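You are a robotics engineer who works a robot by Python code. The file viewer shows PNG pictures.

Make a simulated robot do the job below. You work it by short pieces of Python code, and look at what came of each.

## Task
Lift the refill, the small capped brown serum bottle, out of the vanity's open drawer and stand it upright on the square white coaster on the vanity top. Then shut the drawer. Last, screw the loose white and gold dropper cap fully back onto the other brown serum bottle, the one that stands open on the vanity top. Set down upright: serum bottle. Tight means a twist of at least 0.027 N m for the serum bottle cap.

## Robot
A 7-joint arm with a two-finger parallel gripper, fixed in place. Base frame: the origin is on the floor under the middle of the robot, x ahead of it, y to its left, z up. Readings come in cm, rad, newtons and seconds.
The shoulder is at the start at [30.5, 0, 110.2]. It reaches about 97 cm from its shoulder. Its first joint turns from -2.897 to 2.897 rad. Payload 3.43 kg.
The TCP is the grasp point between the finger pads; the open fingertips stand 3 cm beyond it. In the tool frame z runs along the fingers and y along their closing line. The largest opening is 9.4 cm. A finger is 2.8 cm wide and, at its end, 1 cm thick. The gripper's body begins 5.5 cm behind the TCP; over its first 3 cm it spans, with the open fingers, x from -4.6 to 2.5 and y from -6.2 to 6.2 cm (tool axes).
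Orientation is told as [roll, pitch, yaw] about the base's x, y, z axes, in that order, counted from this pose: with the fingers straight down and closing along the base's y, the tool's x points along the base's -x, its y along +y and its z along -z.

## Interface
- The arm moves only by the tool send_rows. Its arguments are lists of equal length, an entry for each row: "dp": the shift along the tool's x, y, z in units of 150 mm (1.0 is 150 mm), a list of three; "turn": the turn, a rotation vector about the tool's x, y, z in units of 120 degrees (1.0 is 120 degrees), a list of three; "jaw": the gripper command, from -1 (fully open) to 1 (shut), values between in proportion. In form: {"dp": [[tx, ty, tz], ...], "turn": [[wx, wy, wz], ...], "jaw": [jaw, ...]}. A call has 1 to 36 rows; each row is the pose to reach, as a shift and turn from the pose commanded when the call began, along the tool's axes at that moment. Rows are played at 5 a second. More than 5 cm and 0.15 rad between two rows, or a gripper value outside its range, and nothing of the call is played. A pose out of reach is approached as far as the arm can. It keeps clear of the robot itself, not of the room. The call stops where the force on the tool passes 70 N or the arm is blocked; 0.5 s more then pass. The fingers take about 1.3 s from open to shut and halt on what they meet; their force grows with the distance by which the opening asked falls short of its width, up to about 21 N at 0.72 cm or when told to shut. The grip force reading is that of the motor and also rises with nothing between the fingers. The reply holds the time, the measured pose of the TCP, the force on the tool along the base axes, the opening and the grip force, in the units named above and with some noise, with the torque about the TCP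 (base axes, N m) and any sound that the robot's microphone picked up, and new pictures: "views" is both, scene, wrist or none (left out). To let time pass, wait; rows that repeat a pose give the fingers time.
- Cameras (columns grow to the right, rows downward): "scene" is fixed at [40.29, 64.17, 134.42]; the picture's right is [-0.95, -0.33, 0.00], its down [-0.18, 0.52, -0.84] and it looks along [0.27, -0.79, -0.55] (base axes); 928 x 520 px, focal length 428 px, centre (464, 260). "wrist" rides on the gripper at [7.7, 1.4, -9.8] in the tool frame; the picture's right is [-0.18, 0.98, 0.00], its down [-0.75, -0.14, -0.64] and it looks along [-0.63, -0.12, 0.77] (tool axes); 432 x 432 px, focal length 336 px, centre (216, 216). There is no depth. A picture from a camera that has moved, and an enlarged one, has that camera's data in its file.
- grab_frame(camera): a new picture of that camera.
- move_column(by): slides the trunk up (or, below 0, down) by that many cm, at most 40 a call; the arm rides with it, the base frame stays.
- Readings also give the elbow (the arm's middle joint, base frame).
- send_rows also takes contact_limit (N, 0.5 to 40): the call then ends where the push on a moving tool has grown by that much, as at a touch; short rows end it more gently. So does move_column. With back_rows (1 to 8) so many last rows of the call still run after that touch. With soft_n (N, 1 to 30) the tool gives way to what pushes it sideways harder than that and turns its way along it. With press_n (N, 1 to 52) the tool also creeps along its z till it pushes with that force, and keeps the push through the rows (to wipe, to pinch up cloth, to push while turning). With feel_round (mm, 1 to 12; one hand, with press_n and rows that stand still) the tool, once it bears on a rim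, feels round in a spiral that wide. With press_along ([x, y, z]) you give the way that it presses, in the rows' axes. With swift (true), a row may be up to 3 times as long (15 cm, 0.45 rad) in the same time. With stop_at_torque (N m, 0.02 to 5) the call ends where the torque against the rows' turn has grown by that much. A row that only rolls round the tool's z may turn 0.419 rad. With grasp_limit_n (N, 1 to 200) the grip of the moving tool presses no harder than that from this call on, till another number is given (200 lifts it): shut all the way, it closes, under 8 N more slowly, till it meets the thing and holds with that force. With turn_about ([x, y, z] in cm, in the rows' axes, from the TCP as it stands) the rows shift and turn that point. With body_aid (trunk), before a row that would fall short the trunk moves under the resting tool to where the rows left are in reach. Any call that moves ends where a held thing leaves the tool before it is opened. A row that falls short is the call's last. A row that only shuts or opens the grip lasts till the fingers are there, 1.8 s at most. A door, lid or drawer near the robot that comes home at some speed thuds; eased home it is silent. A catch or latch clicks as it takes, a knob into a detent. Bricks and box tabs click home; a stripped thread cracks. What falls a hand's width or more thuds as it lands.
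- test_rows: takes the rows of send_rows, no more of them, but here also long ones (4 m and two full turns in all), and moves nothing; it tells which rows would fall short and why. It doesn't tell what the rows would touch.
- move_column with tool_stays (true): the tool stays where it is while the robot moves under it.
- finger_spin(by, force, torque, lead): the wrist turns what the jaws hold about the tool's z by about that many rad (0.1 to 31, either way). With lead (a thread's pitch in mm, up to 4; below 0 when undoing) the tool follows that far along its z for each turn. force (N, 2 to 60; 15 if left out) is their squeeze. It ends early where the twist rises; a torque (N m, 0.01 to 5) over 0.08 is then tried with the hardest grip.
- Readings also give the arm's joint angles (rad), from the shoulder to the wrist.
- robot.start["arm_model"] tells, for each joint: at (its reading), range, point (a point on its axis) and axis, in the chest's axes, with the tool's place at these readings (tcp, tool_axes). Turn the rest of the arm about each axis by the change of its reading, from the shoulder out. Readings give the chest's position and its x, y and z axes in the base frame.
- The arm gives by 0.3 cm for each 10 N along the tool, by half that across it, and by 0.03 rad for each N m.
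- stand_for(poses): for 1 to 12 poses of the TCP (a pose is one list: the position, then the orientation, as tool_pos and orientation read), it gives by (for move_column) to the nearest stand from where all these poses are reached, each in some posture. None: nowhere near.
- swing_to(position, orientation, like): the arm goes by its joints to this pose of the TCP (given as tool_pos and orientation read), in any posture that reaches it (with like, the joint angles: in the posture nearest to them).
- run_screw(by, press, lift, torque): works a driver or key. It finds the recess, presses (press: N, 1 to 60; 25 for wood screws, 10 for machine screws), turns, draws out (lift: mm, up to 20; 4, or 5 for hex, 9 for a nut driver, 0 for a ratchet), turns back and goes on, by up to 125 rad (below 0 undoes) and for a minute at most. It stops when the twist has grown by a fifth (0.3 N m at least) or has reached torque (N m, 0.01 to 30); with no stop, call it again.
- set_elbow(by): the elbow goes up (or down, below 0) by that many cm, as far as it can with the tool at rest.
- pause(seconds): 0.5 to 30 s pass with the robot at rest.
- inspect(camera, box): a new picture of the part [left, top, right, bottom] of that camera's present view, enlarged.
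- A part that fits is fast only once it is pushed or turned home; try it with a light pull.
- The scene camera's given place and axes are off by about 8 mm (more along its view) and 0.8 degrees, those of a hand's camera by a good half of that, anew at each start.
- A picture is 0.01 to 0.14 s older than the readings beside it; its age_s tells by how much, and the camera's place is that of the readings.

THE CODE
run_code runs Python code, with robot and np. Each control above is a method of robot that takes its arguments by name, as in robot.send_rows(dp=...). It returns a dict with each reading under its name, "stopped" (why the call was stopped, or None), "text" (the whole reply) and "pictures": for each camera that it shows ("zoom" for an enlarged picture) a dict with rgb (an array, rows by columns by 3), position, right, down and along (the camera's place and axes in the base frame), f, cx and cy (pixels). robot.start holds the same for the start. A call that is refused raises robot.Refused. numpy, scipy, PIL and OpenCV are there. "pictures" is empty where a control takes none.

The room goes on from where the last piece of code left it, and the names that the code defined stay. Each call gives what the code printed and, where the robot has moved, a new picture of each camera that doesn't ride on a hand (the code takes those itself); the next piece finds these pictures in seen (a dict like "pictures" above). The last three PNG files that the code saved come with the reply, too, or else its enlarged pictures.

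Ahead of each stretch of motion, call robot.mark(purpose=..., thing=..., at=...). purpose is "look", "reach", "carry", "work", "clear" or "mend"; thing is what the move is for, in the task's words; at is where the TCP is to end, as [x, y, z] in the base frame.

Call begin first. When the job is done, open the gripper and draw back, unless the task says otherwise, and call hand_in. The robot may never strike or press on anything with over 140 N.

Request:
begin()

```text
The code runs in /workdir/runs/start0.
time: 0.0
tool_pos: [69.27, 7.22, 114.05]
orientation: [0.0, 0.002, -0.002]
ft_force: [-1.1, 0.1, -0.4]
torque: [-0.04, -0.01, 0.0]
opening: 9.38
grip_force: 0.1
joint angles: [0.723, 1.712, -0.979, 2.049, 2.004, -2.011, 1.468]
elbow: [62.43, -23.44, 118.03]
trunk travel left (down, up): [-21.7, 27.3]
chest position: [30.64, 0.01, 110.06]
chest axes: [[1.0, -0.0004, -0.0016], [0.0004, 1.0, 0.0001], [0.0016, -0.0001, 1.0]]
at 0 s; pictures: scene
```

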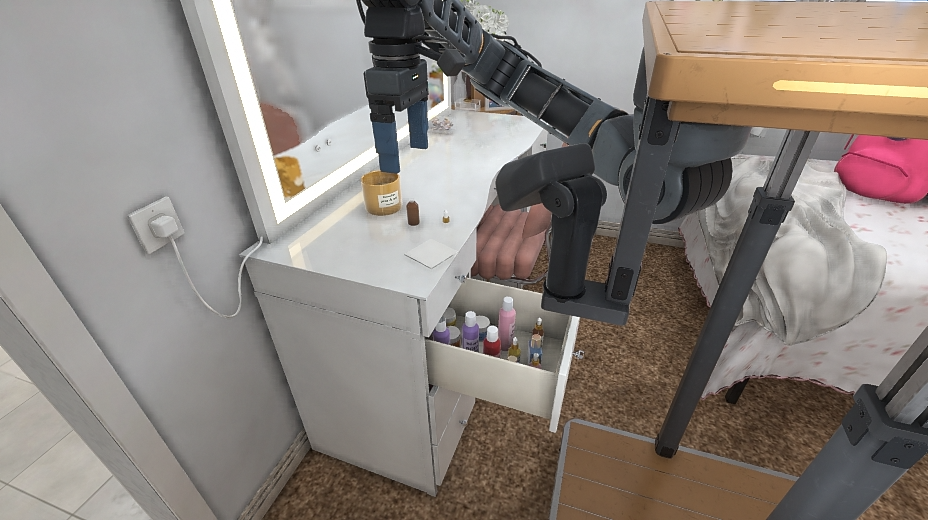

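```python
from PIL import Image
import json
print({k:(v if k not in('pictures',) else list(v.keys())) for k,v in robot.start.items()})
def save(p,name,scale=1):
    im=Image.fromarray(p['rgb'].astype(np.uint8))
    if scale!=1: im=im.resize((int(im.width*scale),int(im.height*scale)),Image.LANCZOS)
    im.save(name)
z1=robot.inspect(camera='scene',box=[420,270,600,400])['pictures']['zoom']; save(z1,'z1.png')
z2=robot.inspect(camera='scene',box=[350,160,490,280])['pictures']['zoom']; save(z2,'z2.png')
w=robot.grab_frame(camera='wrist')['pictures']['wrist']; save(w,'w0.png',2)
w0=w
for p in (z1,z2,w): print({k:(v if k!='rgb' else v.shape) for k,v in p.items()})
```

```text
{'stopped': None, 'text': 'time: 0.0\ntool_pos: [69.27, 7.22, 114.05]\norientation: [0.0, 0.002, -0.002]\nft_force: [-1.1, 0.1, -0.4]\ntorque: [-0.04, -0.01, 0.0]\nopening: 9.38\ngrip_force: 0.1\njoint angles: [0.723, 1.712, -0.979, 2.049, 2.004, -2.011, 1.468]\nelbow: [62.43, -23.44, 118.03]\ntrunk travel left (down, up): [-21.7, 27.3]\nchest position: [30.64, 0.01, 110.06]\nchest axes: [[1.0, -0.0004, -0.0016], [0.0004, 1.0, 0.0001], [0.0016, -0.0001, 1.0]]', 'time': 0.0, 'tool_pos': [69.27, 7.22, 114.05], 'orientation': [0.0, 0.002, -0.002], 'ft_force': [-1.1, 0.1, -0.4], 'torque': [-0.04, -0.01, 0.0], 'opening': 9.38, 'grip_force': 0.1, 'joint angles': [0.723, 1.712, -0.979, 2.049, 2.004, -2.011, 1.468], 'elbow': [62.43, -23.44, 118.03], 'trunk travel left (down, up)': [-21.7, 27.3], 'chest position': [30.64, 0.01, 110.06], 'chest axes': [[1.0, -0.0004, -0.0016], [0.0004, 1.0, 0.0001], [0.0016, -0.0001, 1.0]], 'pictures': ['scene', 'wrist'], 'arm_model': {'at': [0.72309, 1.71287, -0.97878, 2.04919, 2.00364, -2.00992, 1.46817], 'range': [[-2.86234, 2.86234], [-1.46608, 2.16421], [-2.56563, 2.56563], [0.03491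, 2.56563], [-2.86234, 2.86234], [-2.00713, 2.00713], [-3.00197, 3.00197]], 'point': [[-0.19, 0.01, 10.13], [-0.17, 0.01, 0.13], [8.79, -7.9, 1.86], [31.62, -23.74, 8.05], [36.13, -14.51, 14.39], [38.38, 7.36, 24.72], [38.4, 7.36, 17.72]], 'axis': [[0.0016, -0.0001, -1.0], [-0.6617, -0.7498, -0.0009], [0.742, -0.655, 0.1428], [-0.4586, -0.3405, 0.8208], [0.0926, 0.9003, 0.4252], [0.9947, -0.1032, 0.002], [0.002, -0.0001, -1.0]], 'slides': [False, False, False, False, False, False, False], 'tcp': [38.42, 7.36, 4.22], 'tool_axes': [[-1.0, 0.0008, -0.002], [0.0008, 1.0, -0.0001], [0.002, -0.0001, -1.0]]}}
{'position': array([ 40.29,  64.17, 134.42]), 'right': array([-0.9454, -0.3259,  0.    ]), 'down': array([-0.179 ,  0.5194, -0.8356]), 'along': array([ 0.2723, -0.79  , -0.5494]), 'f': 1714.0, 'cx': 280.0, 'cy': -40.0, 'age_s': 0.06, 'rgb': (520, 928, 3)}
{'position': array([ 40.29,  64.17, 134.42]), 'right': array([-0.9454, -0.3259,  0.    ]), 'down': array([-0.179 ,  0.5194, -0.8356]), 'along': array([ 0.2723, -0.79  , -0.5494]), 'f': 1856.8, 'cx': 654.7, 'cy': 433.3, 'age_s': 0.06, 'rgb': (520, 928, 3)}
{'position': array([ 61.55,   8.67, 123.76]), 'right': array([1.845e-01, 9.828e-01, 2.000e-04]), 'down': array([ 0.7544, -0.1418,  0.6409]), 'along': array([ 0.63  , -0.118 , -0.7675]), 'f': 335.8, 'cx': 216.0, 'cy': 216.0, 'age_s': 0.024, 'rgb': (432, 432, 3)}
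at 0 s; pictures: z1.png, z2.png, w0.png
```

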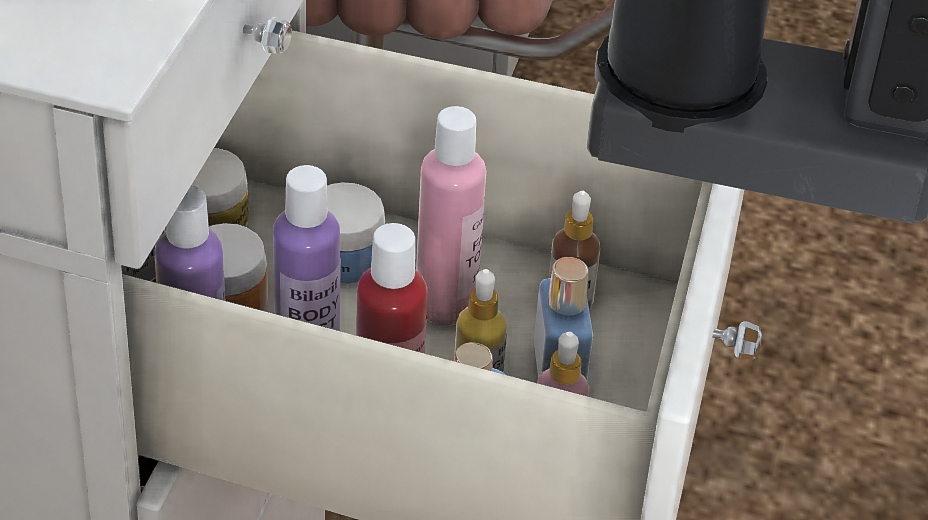

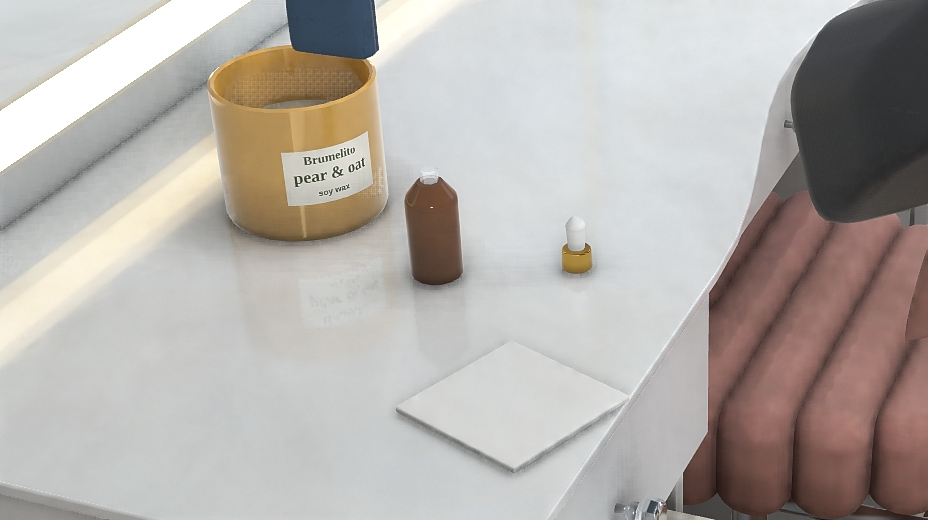

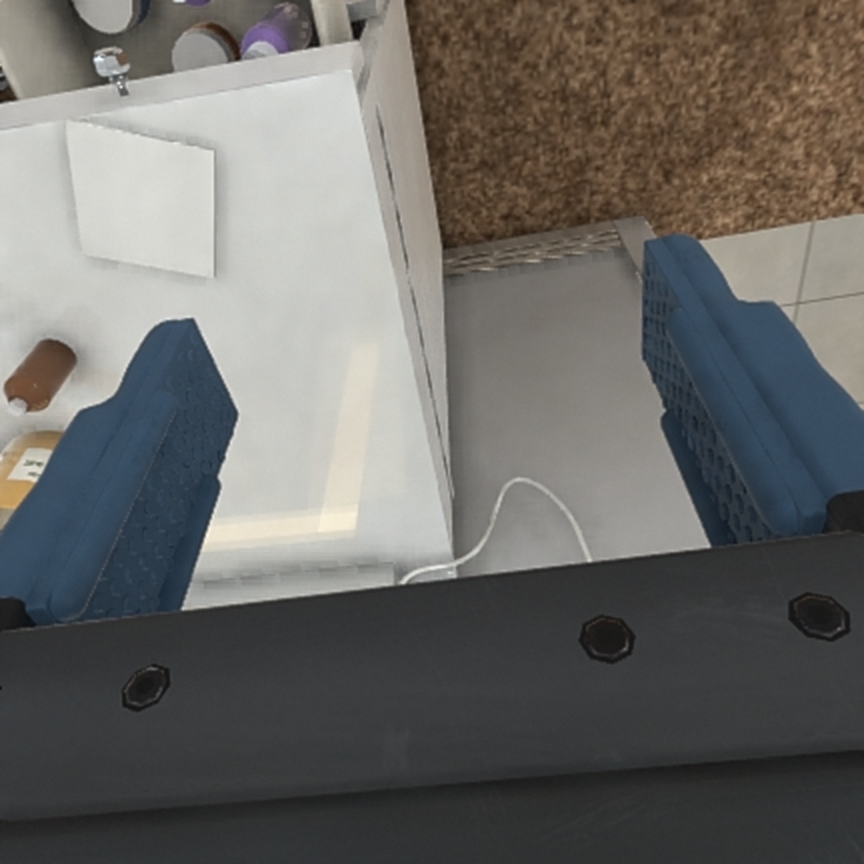

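```python
from scipy.spatial.transform import Rotation as Rot
np.set_printoptions(precision=3,suppress=True)
def ray(p,u,v):
    d=np.array(p['along'])+np.array(p['right'])*(u-p['cx'])/p['f']+np.array(p['down'])*(v-p['cy'])/p['f']
    return np.array(p['position'],float),d/np.linalg.norm(d)
def onz(p,u,v,z):
    o,d=ray(p,u,v); return o+d*(z-o[2])/d[2]
def proj(p,X):
    d=np.array(X,float)-np.array(p['position']); a=d@np.array(p['along'])
    return np.array([p['cx']+p['f']*(d@np.array(p['right']))/a,p['cy']+p['f']*(d@np.array(p['down']))/a])
def tri(*obs):
    A=np.zeros((3,3));b=np.zeros(3);rs=[]
    for p,u,v in obs:
        o,d=ray(p,u,v);M=np.eye(3)-np.outer(d,d);A+=M;b+=M@o;rs.append((o,M))
    X=np.linalg.solve(A,b)
    return X,[round(float(np.linalg.norm(M@(X-o))),2) for o,M in rs]
print('coaster',)
for a,b in [((397,409),(214,277)),((513,469),(215,149)),((628,397),(67,121)),((511,341),(82,255))]:
    print(tri((z2,*a),(w0,b[0]/2,b[1]/2)))
print('neck',tri((z2,429,174),(w0,16/2,407/2)))
print('top corner',tri((z1,131,113),(w0,351/2,70/2)))
print('knob',tri((z1,273,36),(w0,111/2,63/2)))
print('purple cap',tri((z1,232,247),(w0,201/2,52/2)))
z3=robot.inspect(camera='scene',box=[490,300,590,375])['pictures']['zoom']; save(z3,'z3.png')
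z4=robot.inspect(camera='scene',box=[395,190,465,235])['pictures']['zoom']; save(z4,'z4.png')
z5=robot.inspect(camera='scene',box=[400,250,680,450])['pictures']['zoom']; save(z5,'z5.png')
for p in (z3,z4,z5): print({k:(v if k!='rgb' else v.shape) for k,v in p.items()})
```

```text
coaster
(array([ 80.163, -10.078,  81.216]), [0.2, 0.2])
(array([72.029, -6.587, 81.466]), [0.2, 0.2])
(array([ 68.762, -14.411,  81.793]), [0.11, 0.11])
(array([ 76.805, -17.859,  81.75 ]), [0.23, 0.23])
neck (array([ 83.935, -23.797,  88.119]), [0.39, 0.39])
top corner (array([69.409,  2.486, 80.622]), [0.07, 0.07])
knob (array([ 67.268, -13.429,  75.051]), [0.2, 0.2])
purple cap (array([ 69.974, -13.211,  57.651]), [0.27, 0.27])
{'position': array([ 40.29,  64.17, 134.42]), 'right': array([-0.945, -0.326,  0.   ]), 'down': array([-0.179,  0.519, -0.836]), 'along': array([ 0.272, -0.79 , -0.549]), 'f': 2970.9, 'cx': -62.9, 'cy': -277.3, 'age_s': 0.06, 'rgb': (520, 928, 3)}
{'position': array([ 40.29,  64.17, 134.42]), 'right': array([-0.945, -0.326,  0.   ]), 'down': array([-0.179,  0.519, -0.836]), 'along': array([ 0.272, -0.79 , -0.549]), 'f': 4951.5, 'cx': 856.9, 'cy': 808.9, 'age_s': 0.06, 'rgb': (520, 928, 3)}
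{'position': array([ 40.29,  64.17, 134.42]), 'right': array([-0.945, -0.326,  0.   ]), 'down': array([-0.179,  0.519, -0.836]), 'along': array([ 0.272, -0.79 , -0.549]), 'f': 1114.1, 'cx': 266.4, 'cy': 26.0, 'age_s': 0.06, 'rgb': (520, 928, 3)}
at 0 s; pictures: z3.png, z4.png, z5.png
```

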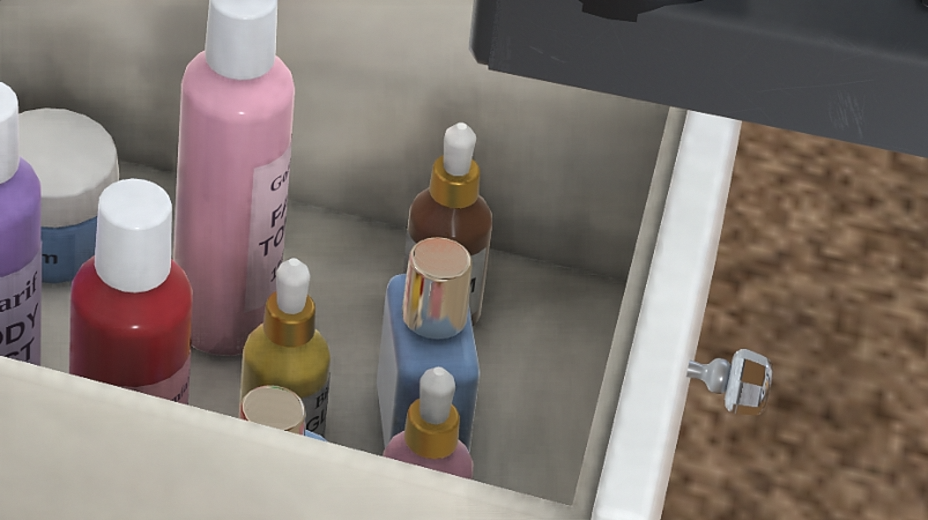

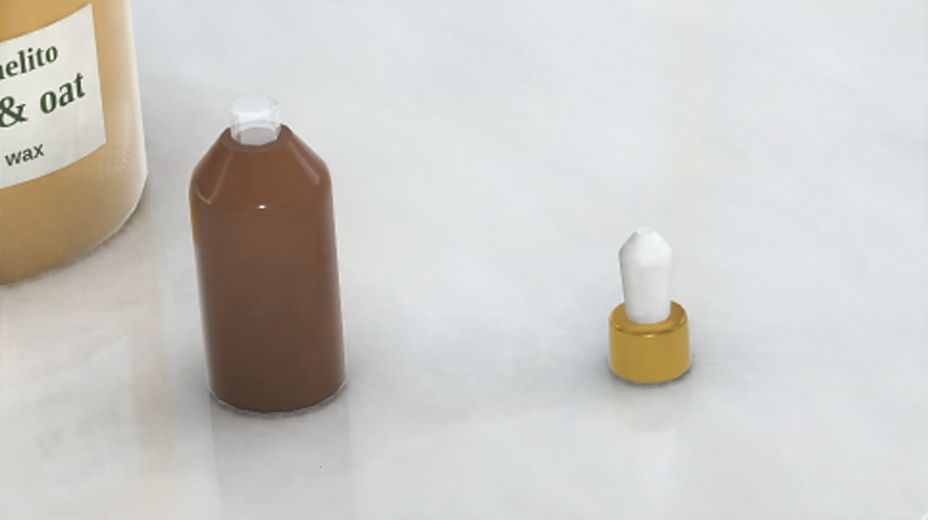

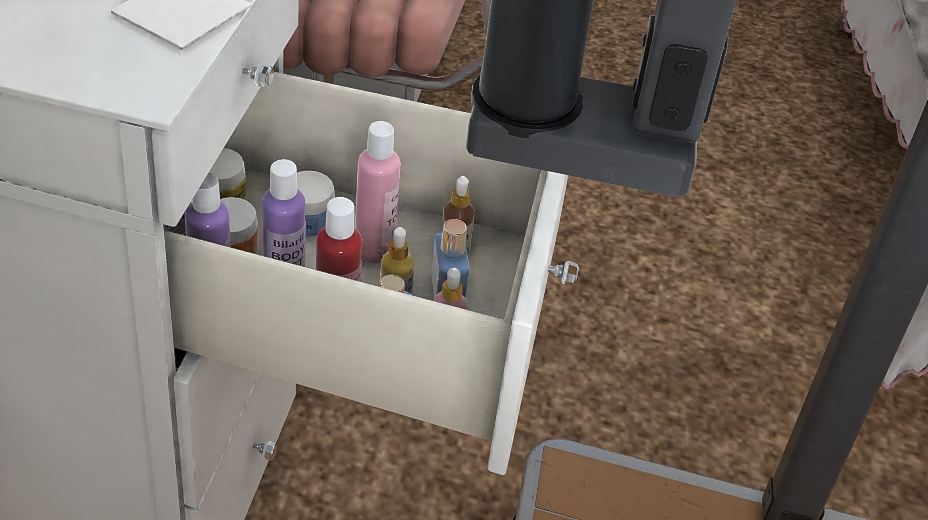

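```python
s0=robot.start['pictures']['scene']
def onplane(p,u,v,ax,val):
    o,d=ray(p,u,v); return o+d*(val-o[ax])/d[ax]
print('top edge w',onz(w0,351/2,70/2,81),onz(w0,0,130/2,81),onz(w0,451/2,540/2,81))
print('top edge s',onz(z1,131,113,81),onz(z1,208,0,81),onz(z1,0,83,81), onz(s0,240,254,81))
for y in (1,0,-1):
    print(y,'near side top',onplane(z5,165,231,1,y),onplane(z5,510,321,1,y),'bottom',onplane(z5,175,348,1,y),onplane(z5,491,440,1,y))
print('front panel',onplane(z5,523,324,1,2.3),onplane(z5,497,473,1,2.3))
for z in (66,67,68): print(z,'far side top',onz(z5,275,73,z),onz(z5,470,113,z),'front',onz(z5,557,174,z+1))
print('knob',onplane(z5,570,272,1,-13.4))
for z in (49,50,51,52,53): print(z,'pink base',onz(z3,228,330,z),'far floor edge',onz(z3,300,203,z),onz(z3,625,282,z),'refill base',onz(z3,445,305,z))
print('open bottle base',onz(z4,277,378,81),'cap',onz(z4,650,363,81))
```

```text
top edge w [69.277  2.519 81.   ] [ 68.519 -19.129  81.   ] [110.237   1.398  81.   ]
top edge s [69.27   2.932 81.   ] [69.196 -7.588 81.   ] [76.574  2.849 81.   ] [116.691   1.887  81.   ]
1 near side top [71.212  1.    67.602] [41.878  1.    67.154] bottom [71.005  1.    52.936] [41.738  1.    52.451]
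0 near side top [71.702  0.    66.544] [41.903  0.    66.089] bottom [71.491  0.    51.646] [41.761  0.    51.153]
-1 near side top [72.191 -1.    65.487] [41.928 -1.    65.024] bottom [71.977 -1.    50.356] [41.784 -1.    49.855]
front panel [40.859  2.3   68.565] [40.748  2.3   50.092]
66 far side top [ 70.419 -26.012  66.   ] [ 49.813 -25.884  66.   ] front [ 40.486 -18.115  67.   ]
67 far side top [ 69.978 -24.693  67.   ] [ 49.674 -24.567  67.   ] front [ 40.484 -16.894  68.   ]
68 far side top [ 69.538 -23.375  68.   ] [ 49.535 -23.251  68.   ] front [ 40.481 -15.674  69.   ]
knob [ 37.767 -13.4    59.918]
49 pink base [ 57.267 -20.719  49.   ] far floor edge [ 56.249 -28.906  49.   ] [ 42.671 -28.619  49.   ] refill base [ 49.344 -24.931  49.   ]
50 pink base [ 57.068 -19.726  50.   ] far floor edge [ 56.062 -27.816  50.   ] [ 42.643 -27.533  50.   ] refill base [ 49.238 -23.888  50.   ]
51 pink base [ 56.869 -18.732  51.   ] far floor edge [ 55.875 -26.727  51.   ] [ 42.615 -26.447  51.   ] refill base [ 49.132 -22.845  51.   ]
52 pink base [ 56.671 -17.738  52.   ] far floor edge [ 55.688 -25.637  52.   ] [ 42.587 -25.361  52.   ] refill base [ 49.026 -21.802  52.   ]
53 pink base [ 56.472 -16.744  53.   ] far floor edge [ 55.501 -24.547  53.   ] [ 42.559 -24.274  53.   ] refill base [ 48.92  -20.759  53.   ]
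open bottle base [ 84.959 -25.15   81.   ] cap [ 77.235 -28.57   81.   ]
at 0 s; pictures: none, as the robot has not moved
```

```python
R0=np.diag([-1.,1.,-1.])
def Rof(o): return Rot.from_euler('xyz',o).as_matrix()@R0
def oof(R): return Rot.from_matrix(R@R0.T).as_euler('xyz')
def jaw_of(w): return float(np.clip(1-2*w/9.4,-1,1))
AM=robot.start['arm_model']
def fk(q,chest=(30.64,0.01,110.06),all=False):
    T=np.eye(4);pts=[]
    for i in range(7):
        a=np.array(AM['axis'][i]);a=a/np.linalg.norm(a);p=np.array(AM['point'][i])
        pts.append(T[:3,:3]@p+T[:3,3]+np.array(chest))
        R=Rot.from_rotvec(a*(q[i]-AM['at'][i])).as_matrix();M=np.eye(4);M[:3,:3]=R;M[:3,3]=p-R@p;T=T@M
    P=T[:3,:3]@np.array(AM['tcp'])+T[:3,3]+np.array(chest);R=T[:3,:3]@np.array(AM['tool_axes']).T
    return (P,R,np.array(pts)) if all else (P,R)
S={'p':np.array(robot.start['tool_pos']),'R':Rof(robot.start['orientation']),'jaw':-1.0,'last':robot.start}
def prof(n,ramp=0.3):
    t=np.linspace(0,1,2001);v=np.minimum(1,np.minimum(t,1-t)/ramp);v=np.sin(v*np.pi/2)**1.3
    s=np.cumsum(v);s=(s-s[0])/(s[-1]-s[0]);return np.interp(np.arange(1,n+1)/n,t,s)
def bez(P,s):
    P=[np.array(x,float) for x in P]
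    while len(P)>1: P=[a+(b-a)*s for a,b in zip(P[:-1],P[1:])]
    return P[0]
def sm(s,a,b):
    x=np.clip((s-a)/(b-a),0,1); return x if (a,b)==(0,1) else x*x*(3-2*x)
def plan(p,R=None,n=10,via=(),jaw=None,rs=(0,1),js=(0,1),rv=None,ramp=0.3):
    R=S['R'] if R is None else R; jaw=S['jaw'] if jaw is None else jaw
    if rv is None: rv=Rot.from_matrix(S['R'].T@R).as_rotvec()
    C=[S['p']]+list(via)+[p]; u=np.linspace(0,1,401); pts=np.array([bez(C,x) for x in u])
    L=np.r_[0,np.cumsum(np.linalg.norm(np.diff(pts,axis=0),axis=1))]
    out=[]
    for s in prof(n,ramp):
        uu=np.interp(s*L[-1],L,u) if L[-1]>1e-6 else s
        out.append((bez(C,uu),S['R']@Rot.from_rotvec(np.array(rv)*sm(s,*rs)).as_matrix(),S['jaw']+(jaw-S['jaw'])*sm(s,*js)))
    return out
def rows(poses):
    dp=[(S['R'].T@(p-S['p'])/15).tolist() for p,R,j in poses]
    tn=[];prev=np.zeros(3)
    for p,R,j in poses:
        v=Rot.from_matrix(S['R'].T@R).as_rotvec();a=np.linalg.norm(v)
        if a>1e-6:
            v2=v*(a-2*np.pi)/a
            if np.linalg.norm(v2-prev)<np.linalg.norm(v-prev): v=v2
        prev=v;tn.append((v/np.radians(120)).tolist())
    return dict(dp=dp,turn=tn,jaw=[float(np.clip(j,-1,1)) for p,R,j in poses])
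def steps(poses):
    P=[(S['p'],S['R'],0)]+poses
    return (round(max(np.linalg.norm(b[0]-a[0]) for a,b in zip(P[:-1],P[1:])),2),round(max(np.linalg.norm(Rot.from_matrix(a[1].T@b[1]).as_rotvec()) for a,b in zip(P[:-1],P[1:])),3))
def sync(r):
    S['p']=np.array(r['tool_pos']);S['R']=Rof(r['orientation']);S['last']=r
def go(poses,resync=False,**kw):
    r=robot.send_rows(**rows(poses),**kw)
    S['p'],S['R'],S['jaw']=poses[-1];S['last']=r
    if r['stopped'] or resync: sync(r)
    print(r['text']);return r
def test(poses):
    print(steps(poses));print(robot.test_rows(**rows(poses))['text'])
def hgt(p,u,v,xy):
    o,d=ray(p,u,v);t=((np.array(xy)-o[:2])@d[:2])/(d[:2]@d[:2]);return o+t*d
print('refill top',hgt(z3,460,125,(49.1,-22.4)),'collar top',hgt(z3,456,168,(49.1,-22.4)),'collar bot',hgt(z3,454,192,(49.1,-22.4)))
print('pink top',hgt(z1,456,118,(56.8,-18.3)))
print('col',onz(s0,667,450,20),onz(s0,667,450,10),onz(s0,667,450,30))
P=plan(np.array([49.1,-22.4,75.]),Rof([0,0,-np.pi/2]),n=18,via=[(52,-20,98)],jaw=jaw_of(4.8))
test(P)
print(robot.stand_for(poses=[[49.1,-22.4,61,0,0,-1.57],[74.4,-12.2,92,0,0,-1.57],[74.4,-12.2,92,0,0,-0.8],[85,-25,92,0,0,0],[36,-20,64,0,-0.8,0],[67,-20,64,0,-0.8,0]])['text'])
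```

```text
refill top [ 49.385 -22.37   60.629] collar top [ 49.332 -22.376  58.5  ] collar bot [ 49.293 -22.38   57.294]
pink top [ 57.153 -18.228  67.869]
col [  8.579 -24.649  20.   ] [  5.808 -32.412  10.   ] [ 11.35  -16.887  30.   ]
(np.float64(4.08), np.float64(0.116))
would fall short: row 10, 11, 12, 13, 14, 15, 16 (row 10: joint 4 at its end (1 is at the shoulder); short by 1.1 cm and 0.035 rad; another posture of the arm reaches the last pose; with body_aid the robot looks for a place from which the rows are in reach)
by: 0.0
at 0 s; pictures: scene
```

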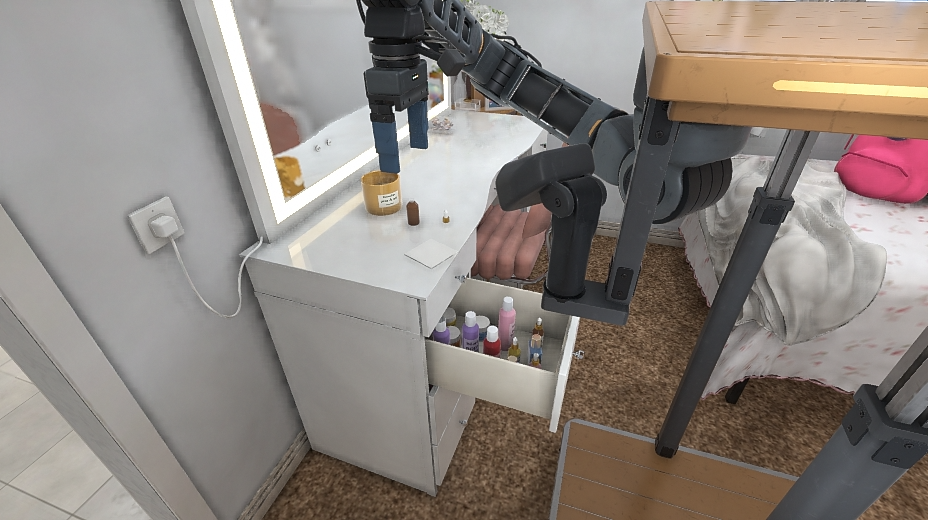

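```python
q=np.array(AM['at'])
for q4 in (2.0,2.2,2.3,2.4,2.5,2.565):
    qq=q.copy();qq[3]=q4;P_,R_,pts=fk(qq,all=True);print(q4,np.linalg.norm(pts[5]-pts[1]))
for tgt,via in [((49.1,-22.4,73.),[(56,-24,92)]),((49.1,-22.4,72.),[(60,-22,92)]),((49.1,-22.4,72.),[(62,-24,95)])]:
    P=plan(np.array(tgt),Rof([0,0,-np.pi/2]),n=18,via=via,jaw=jaw_of(4.8))
    print([round(float(np.linalg.norm(p+np.array([0,0,20.5])-np.array([30.5,0,110.2]))),1) for p,_,_ in P])
    test(P)
```

```text
2.0 47.78515600254997
2.2 41.62935893241812
2.3 38.397340432126754
2.4 35.07469464471993
2.5 31.671407663907104
2.565 29.421201703608883
[46.1, 45.2, 43.6, 41.5, 39.2, 37.0, 35.2, 33.6, 32.5, 31.7, 31.2, 31.2, 31.5, 32.1, 32.7, 33.2, 33.5, 33.6]
(np.float64(4.18), np.float64(0.116))
every row is in reach
[46.1, 45.3, 43.8, 41.8, 39.7, 37.7, 36.0, 34.6, 33.5, 32.7, 32.3, 32.2, 32.4, 32.8, 33.3, 33.7, 34.0, 34.1]
(np.float64(4.22), np.float64(0.116))
every row is in reach
[46.1, 45.4, 44.0, 42.3, 40.4, 38.6, 37.1, 35.8, 34.8, 34.0, 33.5, 33.2, 33.2, 33.3, 33.6, 33.8, 34.0, 34.1]
(np.float64(4.3), np.float64(0.116))
every row is in reach
at 0 s; pictures: scene
```

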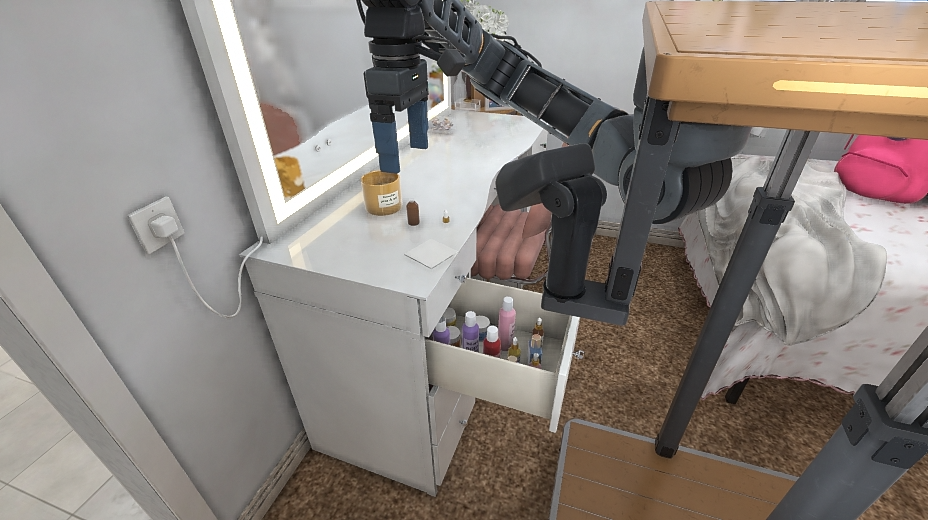

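```python
robot.mark(purpose='reach',thing='refill serum bottle',at=[49.2,-22.4,61])
P=plan(np.array([49.2,-22.4,73.]),Rof([0,0,-np.pi/2]),n=18,via=[(59,-23,94)],jaw=jaw_of(4.8))
r=go(P,views='wrist')
w1=robot.grab_frame(camera='wrist')['pictures']['wrist'];save(w1,'w1.png',2)
z6=robot.inspect(camera='scene',box=[450,230,630,380])['pictures']['zoom']; save(z6,'z6.png')
print({k:v for k,v in w1.items() if k!='rgb'})
```

```text
time: 4.6
tool_pos: [49.26, -22.21, 73.4]
orientation: [-0.001, 0.001, -1.569]
ft_force: [-1.1, 0.8, 0.5]
torque: [-0.02, 0.0, 0.02]
opening: 4.88
grip_force: 0.2
joint angles: [2.051, 1.283, -2.004, 2.452, 1.058, -1.534, 2.042]
elbow: [16.38, -35.36, 97.26]
joints allow a turn about the tool's z of: [0.349, -4.014]
trunk travel left (down, up): [-21.7, 27.3]
chest position: [30.63, -0.07, 110.03]
chest axes: [[1.0, 0.0, -0.001], [0.0, 1.0, 0.0006], [0.001, -0.0006, 1.0]]
{'position': array([ 50.66, -14.63,  83.14]), 'right': array([ 0.983, -0.182, -0.001]), 'down': array([-0.139, -0.754,  0.642]), 'along': array([-0.118, -0.631, -0.767]), 'f': 335.8, 'cx': 216.0, 'cy': 216.0, 'age_s': 0.048}
at 5 s; pictures: scene, w1.png, z6.png
```

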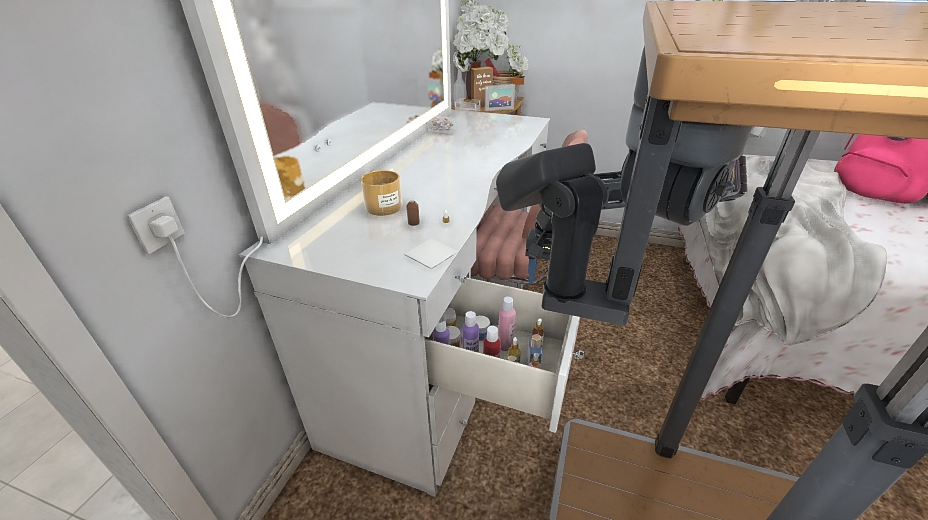

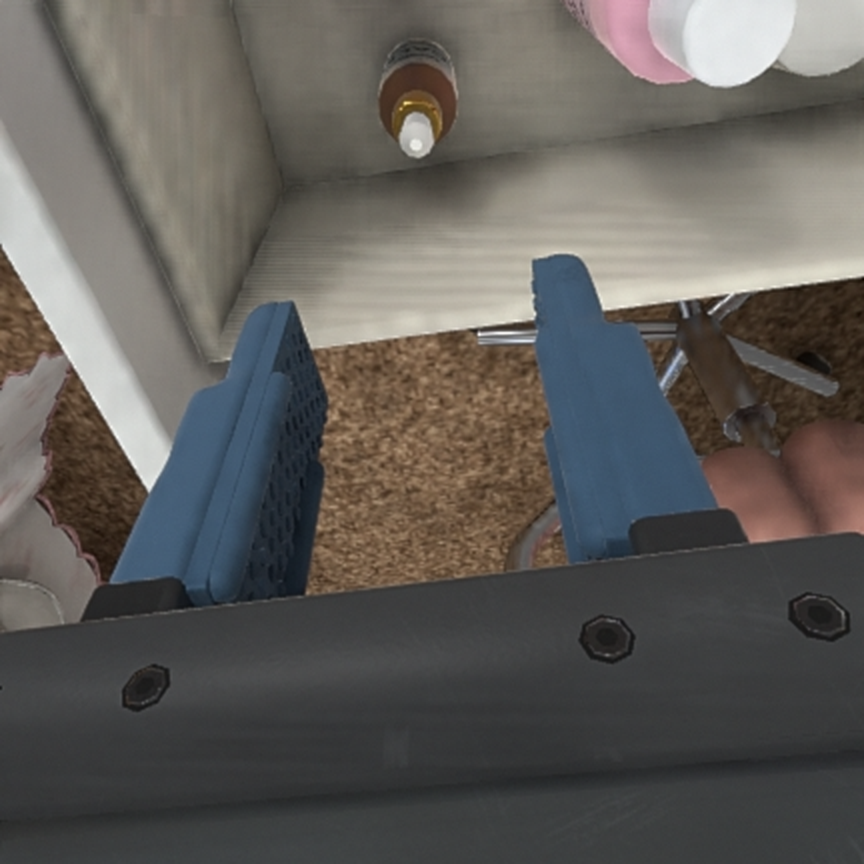

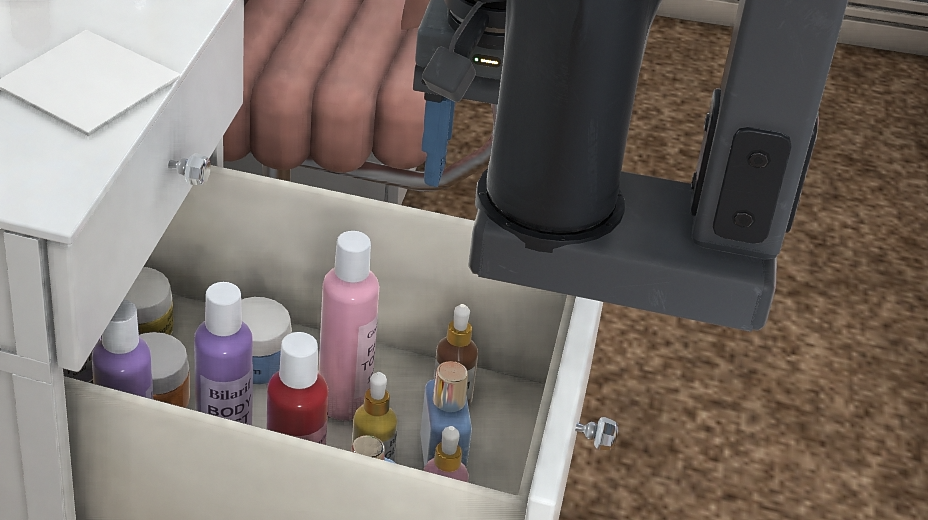

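```python
from PIL import ImageDraw
g=robot.grab_frame(camera='wrist');print(g['text']);w1=g['pictures']['wrist'];print(w1['position'])
wz=robot.inspect(camera='wrist',box=[100,0,330,230])['pictures']['zoom']
print({k:(v if k!='rgb' else v.shape) for k,v in wz.items()})
print('refill top',tri((z3,460,126),(w1,416/2,145/2)))
print('pink top',tri((z1,456,118),(w1,738/2,28/2)))
print('inner corner floor',onz(w1,285/2,187/2,51.5),'wall top',onz(w1,305/2,349/2,66),onz(w1,860/2,274/2,66))
def overlay(p,pts,name,scale=2,col=(255,0,0)):
    im=Image.fromarray(p['rgb'].astype(np.uint8));im=im.resize((int(im.width*scale),int(im.height*scale)),Image.LANCZOS);d=ImageDraw.Draw(im)
    for X in pts:
        u,v=proj(p,X)*scale;d.ellipse([u-2,v-2,u+2,v+2],fill=col)
    im.save(name)
tp=np.array(r['tool_pos']);Rt=Rof(r['orientation'])
tips=[tp+Rt@np.array([sx*1.4,sy*4.88/2,z]) for sx in(-1,1) for sy in(-1,1) for z in (3,0)]
overlay(wz,tips,'wz.png')
z7=robot.inspect(camera='scene',box=[500,240,570,300])['pictures']['zoom'];overlay(z7,tips,'z7.png',1)
```

```text
taken
[ 50.66 -14.63  83.14]
{'position': array([ 50.66, -14.63,  83.14]), 'right': array([ 0.983, -0.182, -0.001]), 'down': array([-0.139, -0.754,  0.642]), 'along': array([-0.118, -0.631, -0.767]), 'f': 630.8, 'cx': 217.9, 'cy': 405.7, 'age_s': 0.048, 'rgb': (432, 432, 3)}
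refill top (array([ 49.103, -20.796,  61.962]), [0.11, 0.11])
pink top (array([ 56.712, -18.207,  67.678]), [0.48, 0.48])
inner corner floor [ 41.727 -24.628  51.5  ] wall top [ 44.85  -24.833  66.   ] [ 60.761 -25.261  66.   ]
at 5 s; pictures: wz.png, z7.png
```

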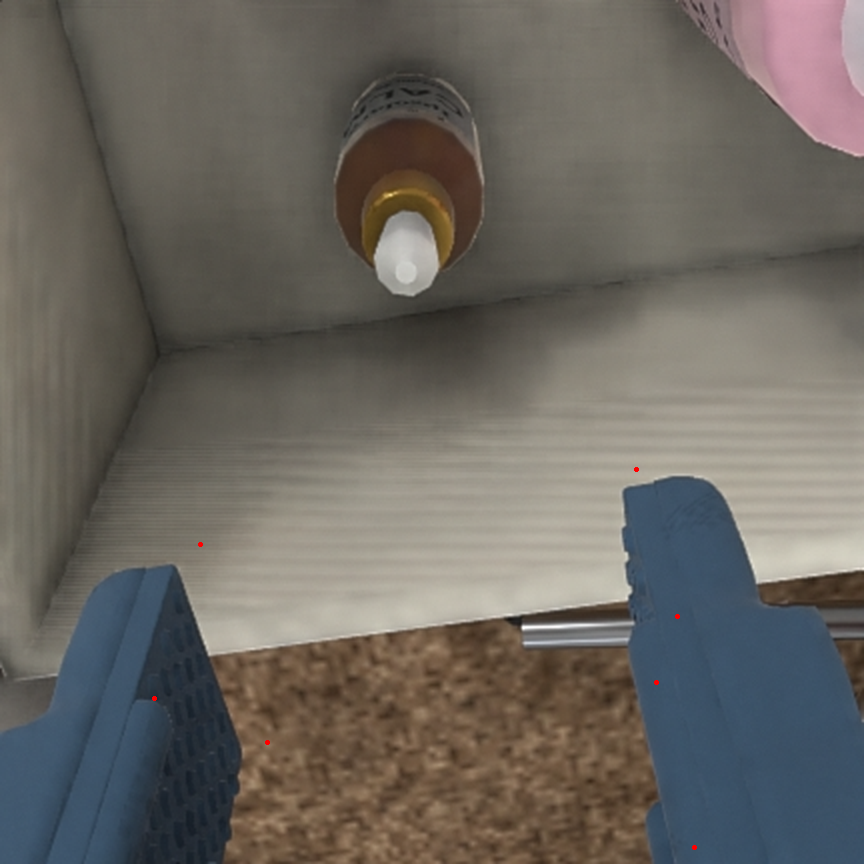

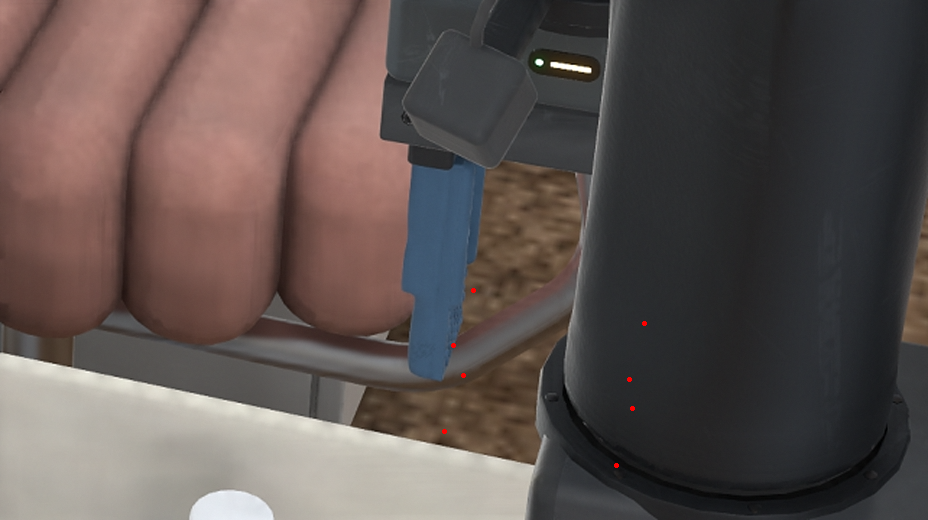

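```python
r0=robot.start;r1=r
def toolpt(r,v): return np.array(r['tool_pos'])+Rof(r['orientation'])@np.array(v,float)
t0=[toolpt(r0,[sx*1.3,sy*(9.38/2+0.1+th),3]) for sx in(-1,1) for sy in(-1,1) for th in (0,0.9)]
overlay(z2,t0,'a.png',1)
overlay(s0,t0,'b.png',8);Image.open('b.png').crop((350*8,90*8,450*8,190*8)).save('b.png')
print([proj(z2,x) for x in t0])
print([proj(z7,toolpt(r1,[sx*1.3,4.88/2+0.1+th,3])) for sx in(-1,1) for th in (0,0.9)])
Image.fromarray(z7['rgb']).crop((370,240,530,440)).resize((640,800),Image.LANCZOS).save('c.png')
```

```text
[array([429.039, -43.968]), array([439.073, -51.454]), array([308.044,  46.299]), array([295.15 ,  55.918]), array([492.668, -36.449]), array([502.158, -44.088]), array([378.083,  55.789]), array([365.856,  65.632])]
[array([459.475, 377.027]), array([428.765, 371.071]), array([441.713, 428.481]), array([410.446, 422.291])]
at 5 s; pictures: a.png, b.png, c.png
```

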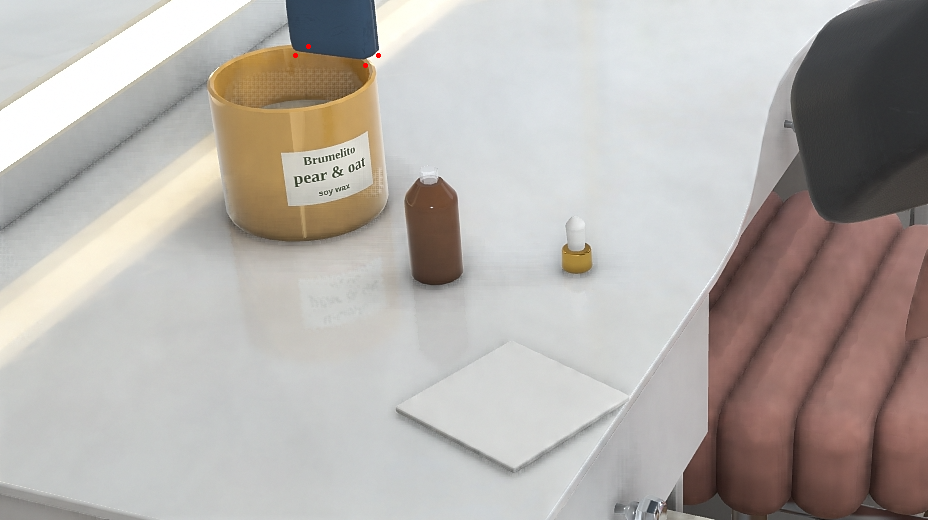

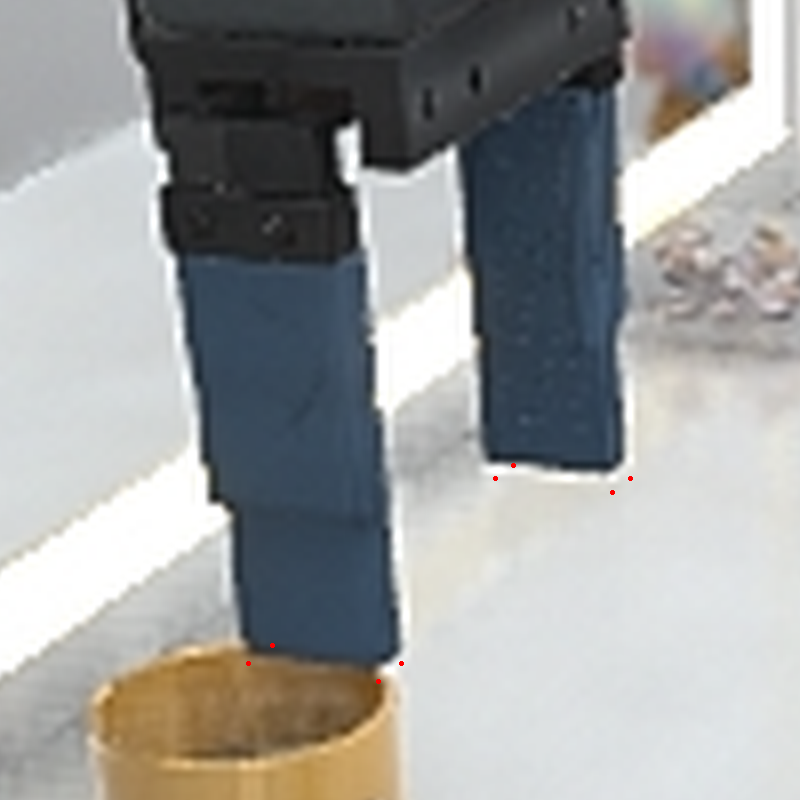

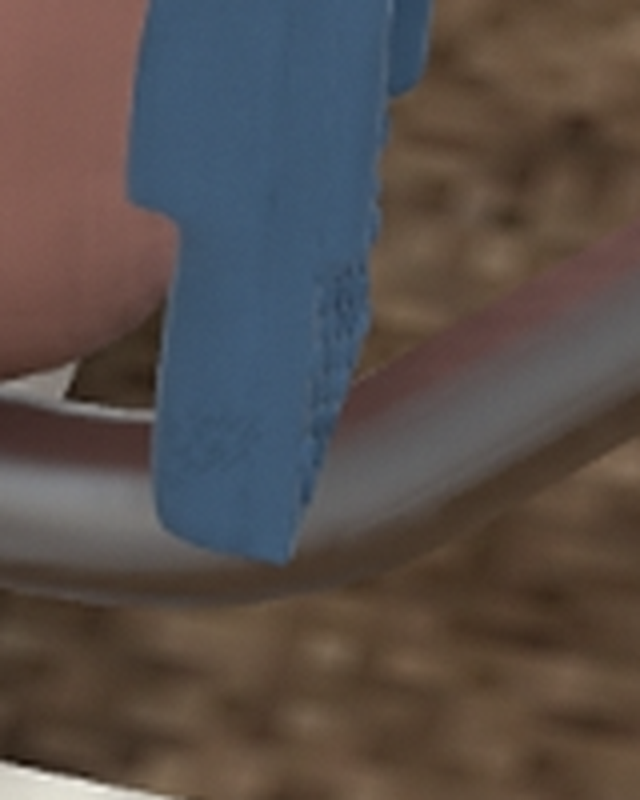

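```python
from scipy.optimize import least_squares
def corr(p,x,kind):
    A=np.array([p['right'],p['down'],p['along']],float).T
    c=x[0:6] if kind=='s' else x[6:12]
    A2=A@Rot.from_rotvec(c[3:6]).as_matrix()
    q=dict(p);q['position']=np.array(p['position'],float)+A@c[0:3];q['right'],q['down'],q['along']=A2.T
    return q
KN=[] # known points: (pic,kind,X,u,v,sigma)
KN+=[(z2,'s',toolpt(r0,[0,9.38/2+0.1+0.8,3]),329,55,3),(s0,'s',toolpt(r0,[0,-9.38/2-0.1,3]),350+549/8,90+466/8,0.7),
     (z7,'s',toolpt(r1,[1.3,2.54,3]),442,382,4)]
KN+=[(wz,'w',toolpt(r1,[1.3,-2.54,3]),174/2,566/2,2.5),(wz,'w',toolpt(r1,[-1.3,-2.54,3]),240/2,750/2,2.5),(wz,'w',toolpt(r1,[1.3,2.54,3]),625/2,488/2,2.5),
     (w0,'w',toolpt(r0,[1.3,-4.79,3]),191/2,319/2,1.5),(w0,'w',toolpt(r0,[-1.3,-4.79,3]),238/2,413/2,1.5),(w0,'w',toolpt(r0,[1.3,4.79,3]),645/2,241/2,1.5),(w0,'w',toolpt(r0,[-1.3,4.79,3]),643/2,355/2,2)]
LM={}
for i,(a,b) in enumerate([((397,409),(214,277)),((513,469),(215,149)),((628,397),(67,121)),((511,341),(82,255))]):
    LM['c%d'%i]=[(z2,'s',*a,2),(w0,'w',b[0]/2,b[1]/2,0.7)]
LM['neck']=[(z4,'s',255,106,4),(w0,'w',16/2,408/2,1)]
LM['corner']=[(z1,'s',132,114,3),(w0,'w',351/2,70/2,1)]
LM['knob']=[(z1,'s',273,36,3),(w0,'w',111/2,63/2,1.5)]
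LM['rtop']=[(z3,'s',460,126,2),(wz,'w',406/2,271/2,1)]
LM['pink']=[(z1,'s',456,118,2),(w1,'w',738/2,28/2,3)]
def BA(extra=None,show=True):
    names=list(LM);x0=np.r_[np.zeros(12),np.concatenate([tri(*[(o[0],o[2],o[3]) for o in LM[n]])[0] for n in names])]
    def f(x):
        res=list(x[:12]/np.array([.6,.6,1.2,.011,.011,.011,.35,.35,.6,.007,.007,.007]))
        for p,k,X,u,v,s in KN: res+=list((proj(corr(p,x,k),X)-[u,v])/s)
        Pn={n:x[12+3*i:15+3*i] for i,n in enumerate(names)}
        for n in names:
            for p,k,u,v,s in LM[n]: res+=list((proj(corr(p,x,k),Pn[n])-[u,v])/s)
        res+=[(Pn['c%d'%i][2]-Pn['c0'][2])/0.02 for i in (1,2,3)]
        if extra: res+=extra(Pn,x)
        return np.array(res)
    sol=least_squares(f,x0);x=sol.x;C=np.sqrt(np.diag(np.linalg.inv(sol.jac.T@sol.jac)))
    Pn={n:x[12+3*i:15+3*i] for i,n in enumerate(names)}
    if show:
        print('cam',x[:12],'cost',sol.cost);print(np.round(sol.fun,1))
        for i,n in enumerate(names): print(n,Pn[n],C[12+3*i:15+3*i])
    return x[:12],Pn
X,Pn=BA()
cs=lambda p:corr(p,X,'s');cw=lambda p:corr(p,X,'w')
xy=Pn['rtop'][:2]
print('collar top',hgt(cs(z3),456,170,xy),'bot',hgt(cs(z3),454,192,xy),'base',hgt(cs(z3),445,305,xy))
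for z in (63,64,65,66): print(z,onz(cs(z5),470,113,z),onz(cw(w1),480/2,327/2,z))
for z in (65,66,67,68): print(z,'front panel outer',onz(cs(z5),567,174,z),onz(cw(w1),0,245/2,z),onz(cw(w1),147/2,488/2,z),'inner',onz(cw(w1),0,125/2,z),onz(cw(w1),172/2,440/2,z))
```

```text
cam [-0.238 -0.499 -0.444 -0.015  0.003  0.012  0.152 -0.119  0.008 -0.003
  0.005  0.   ] cost 10.584940006329651
[-0.4 -0.8 -0.4 -1.3  0.3  1.1  0.4 -0.3  0.  -0.5  0.7  0.1  0.3 -0.7
 -0.7  0.1 -0.9  0.2 -0.  -1.1 -0.3 -1.6  0.3 -1.   0.3  1.3 -0.7  0.8
 -0.1  1.9 -0.2 -0.2 -0.  -0.4  0.2 -0.2  0.6  0.4  0.1  0.5 -0.6  0.1
 -0.3 -0.3 -0.  -0.   0.  -0.   0.4  0.1  0.3  0.5 -0.4 -0.  -0.2 -0.2
  0.4 -0.   0.3  0.3  0.2 -0.   0.1 -0.   0.3  0.2  0.4  0.1  0.   0.
 -0. ]
c0 [ 80.454 -10.087  80.332] [0.24  0.341 0.334]
c1 [72.293 -6.689 80.333] [0.166 0.3   0.333]
c2 [ 69.045 -14.861  80.332] [0.154 0.377 0.334]
c3 [ 77.233 -18.388  80.332] [0.231 0.424 0.334]
neck [ 84.307 -24.198  87.278] [0.452 0.751 0.537]
corner [69.601  2.67  79.734] [0.16  0.235 0.371]
knob [ 67.519 -13.789  73.47 ] [0.21  0.512 0.553]
rtop [ 49.069 -21.586  59.37 ] [0.067 0.109 0.269]
pink [ 57.056 -18.492  66.039] [0.131 0.164 0.279]
collar top [ 49.037 -21.589  57.14 ] bot [ 49.013 -21.592  56.009] base [ 48.835 -21.609  50.005]
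63 [ 49.693 -27.457  63.   ] [ 50.328 -26.855  63.   ]
64 [ 49.565 -26.183  64.   ] [ 50.352 -26.242  64.   ]
65 [ 49.438 -24.91   65.   ] [ 50.377 -25.63   65.   ]
66 [ 49.31  -23.636  66.   ] [ 50.402 -25.018  66.   ]
65 front panel outer [ 39.262 -18.635  65.   ] [ 37.314 -20.488  65.   ] [ 37.065 -30.325  65.   ] inner [ 39.203 -17.559  65.   ] [ 39.008 -28.249  65.   ]
66 front panel outer [ 39.28  -17.451  66.   ] [ 38.062 -20.16   66.   ] [ 37.827 -29.453  66.   ] inner [ 39.847 -17.394  66.   ] [ 39.662 -27.491  66.   ]
67 front panel outer [ 39.297 -16.267  67.   ] [ 38.811 -19.833  67.   ] [ 38.589 -28.58   67.   ] inner [ 40.49  -17.229  67.   ] [ 40.317 -26.734  67.   ]
68 front panel outer [ 39.314 -15.083  68.   ] [ 39.559 -19.505  68.   ] [ 39.351 -27.708  68.   ] inner [ 41.134 -17.063  68.   ] [ 40.971 -25.977  68.   ]
at 5 s; pictures: none, as the robot has not moved
```

```python
P=plan(np.array([49.07,-21.45,62.5]),n=7,jaw=jaw_of(4.2))
r2=r=go(P)
w2=robot.grab_frame(camera='wrist')['pictures']['wrist']
z8=robot.inspect(camera='scene',box=[500,285,580,350])['pictures']['zoom']
ax=[np.r_[xy,z] for z in (59.37,57.14,56.0)]
overlay(cw(w2),ax,'w2.png',2)
overlay(cs(z8),ax+[toolpt(r,[1.3,s*(r['opening']/2+.1),3]) for s in(-1,1)],'z8.png',1)
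```

```text
time: 6.5
tool_pos: [49.23, -21.35, 62.66]
orientation: [-0.002, 0.003, -1.569]
ft_force: [-0.4, 0.2, 0.4]
torque: [0.01, 0.0, 0.0]
opening: 4.32
grip_force: 0.1
joint angles: [2.059, 1.159, -2.231, 2.276, 0.829, -1.403, 1.995]
elbow: [16.37, -33.18, 91.86]
joints allow a turn about the tool's z of: [0.0, -5.411]
trunk travel left (down, up): [-21.7, 27.3]
chest position: [30.63, -0.06, 110.04]
chest axes: [[1.0, 0.0, -0.001], [0.0, 1.0, 0.0006], [0.001, -0.0006, 1.0]]
at 6 s; pictures: scene, w2.png, z8.png
```

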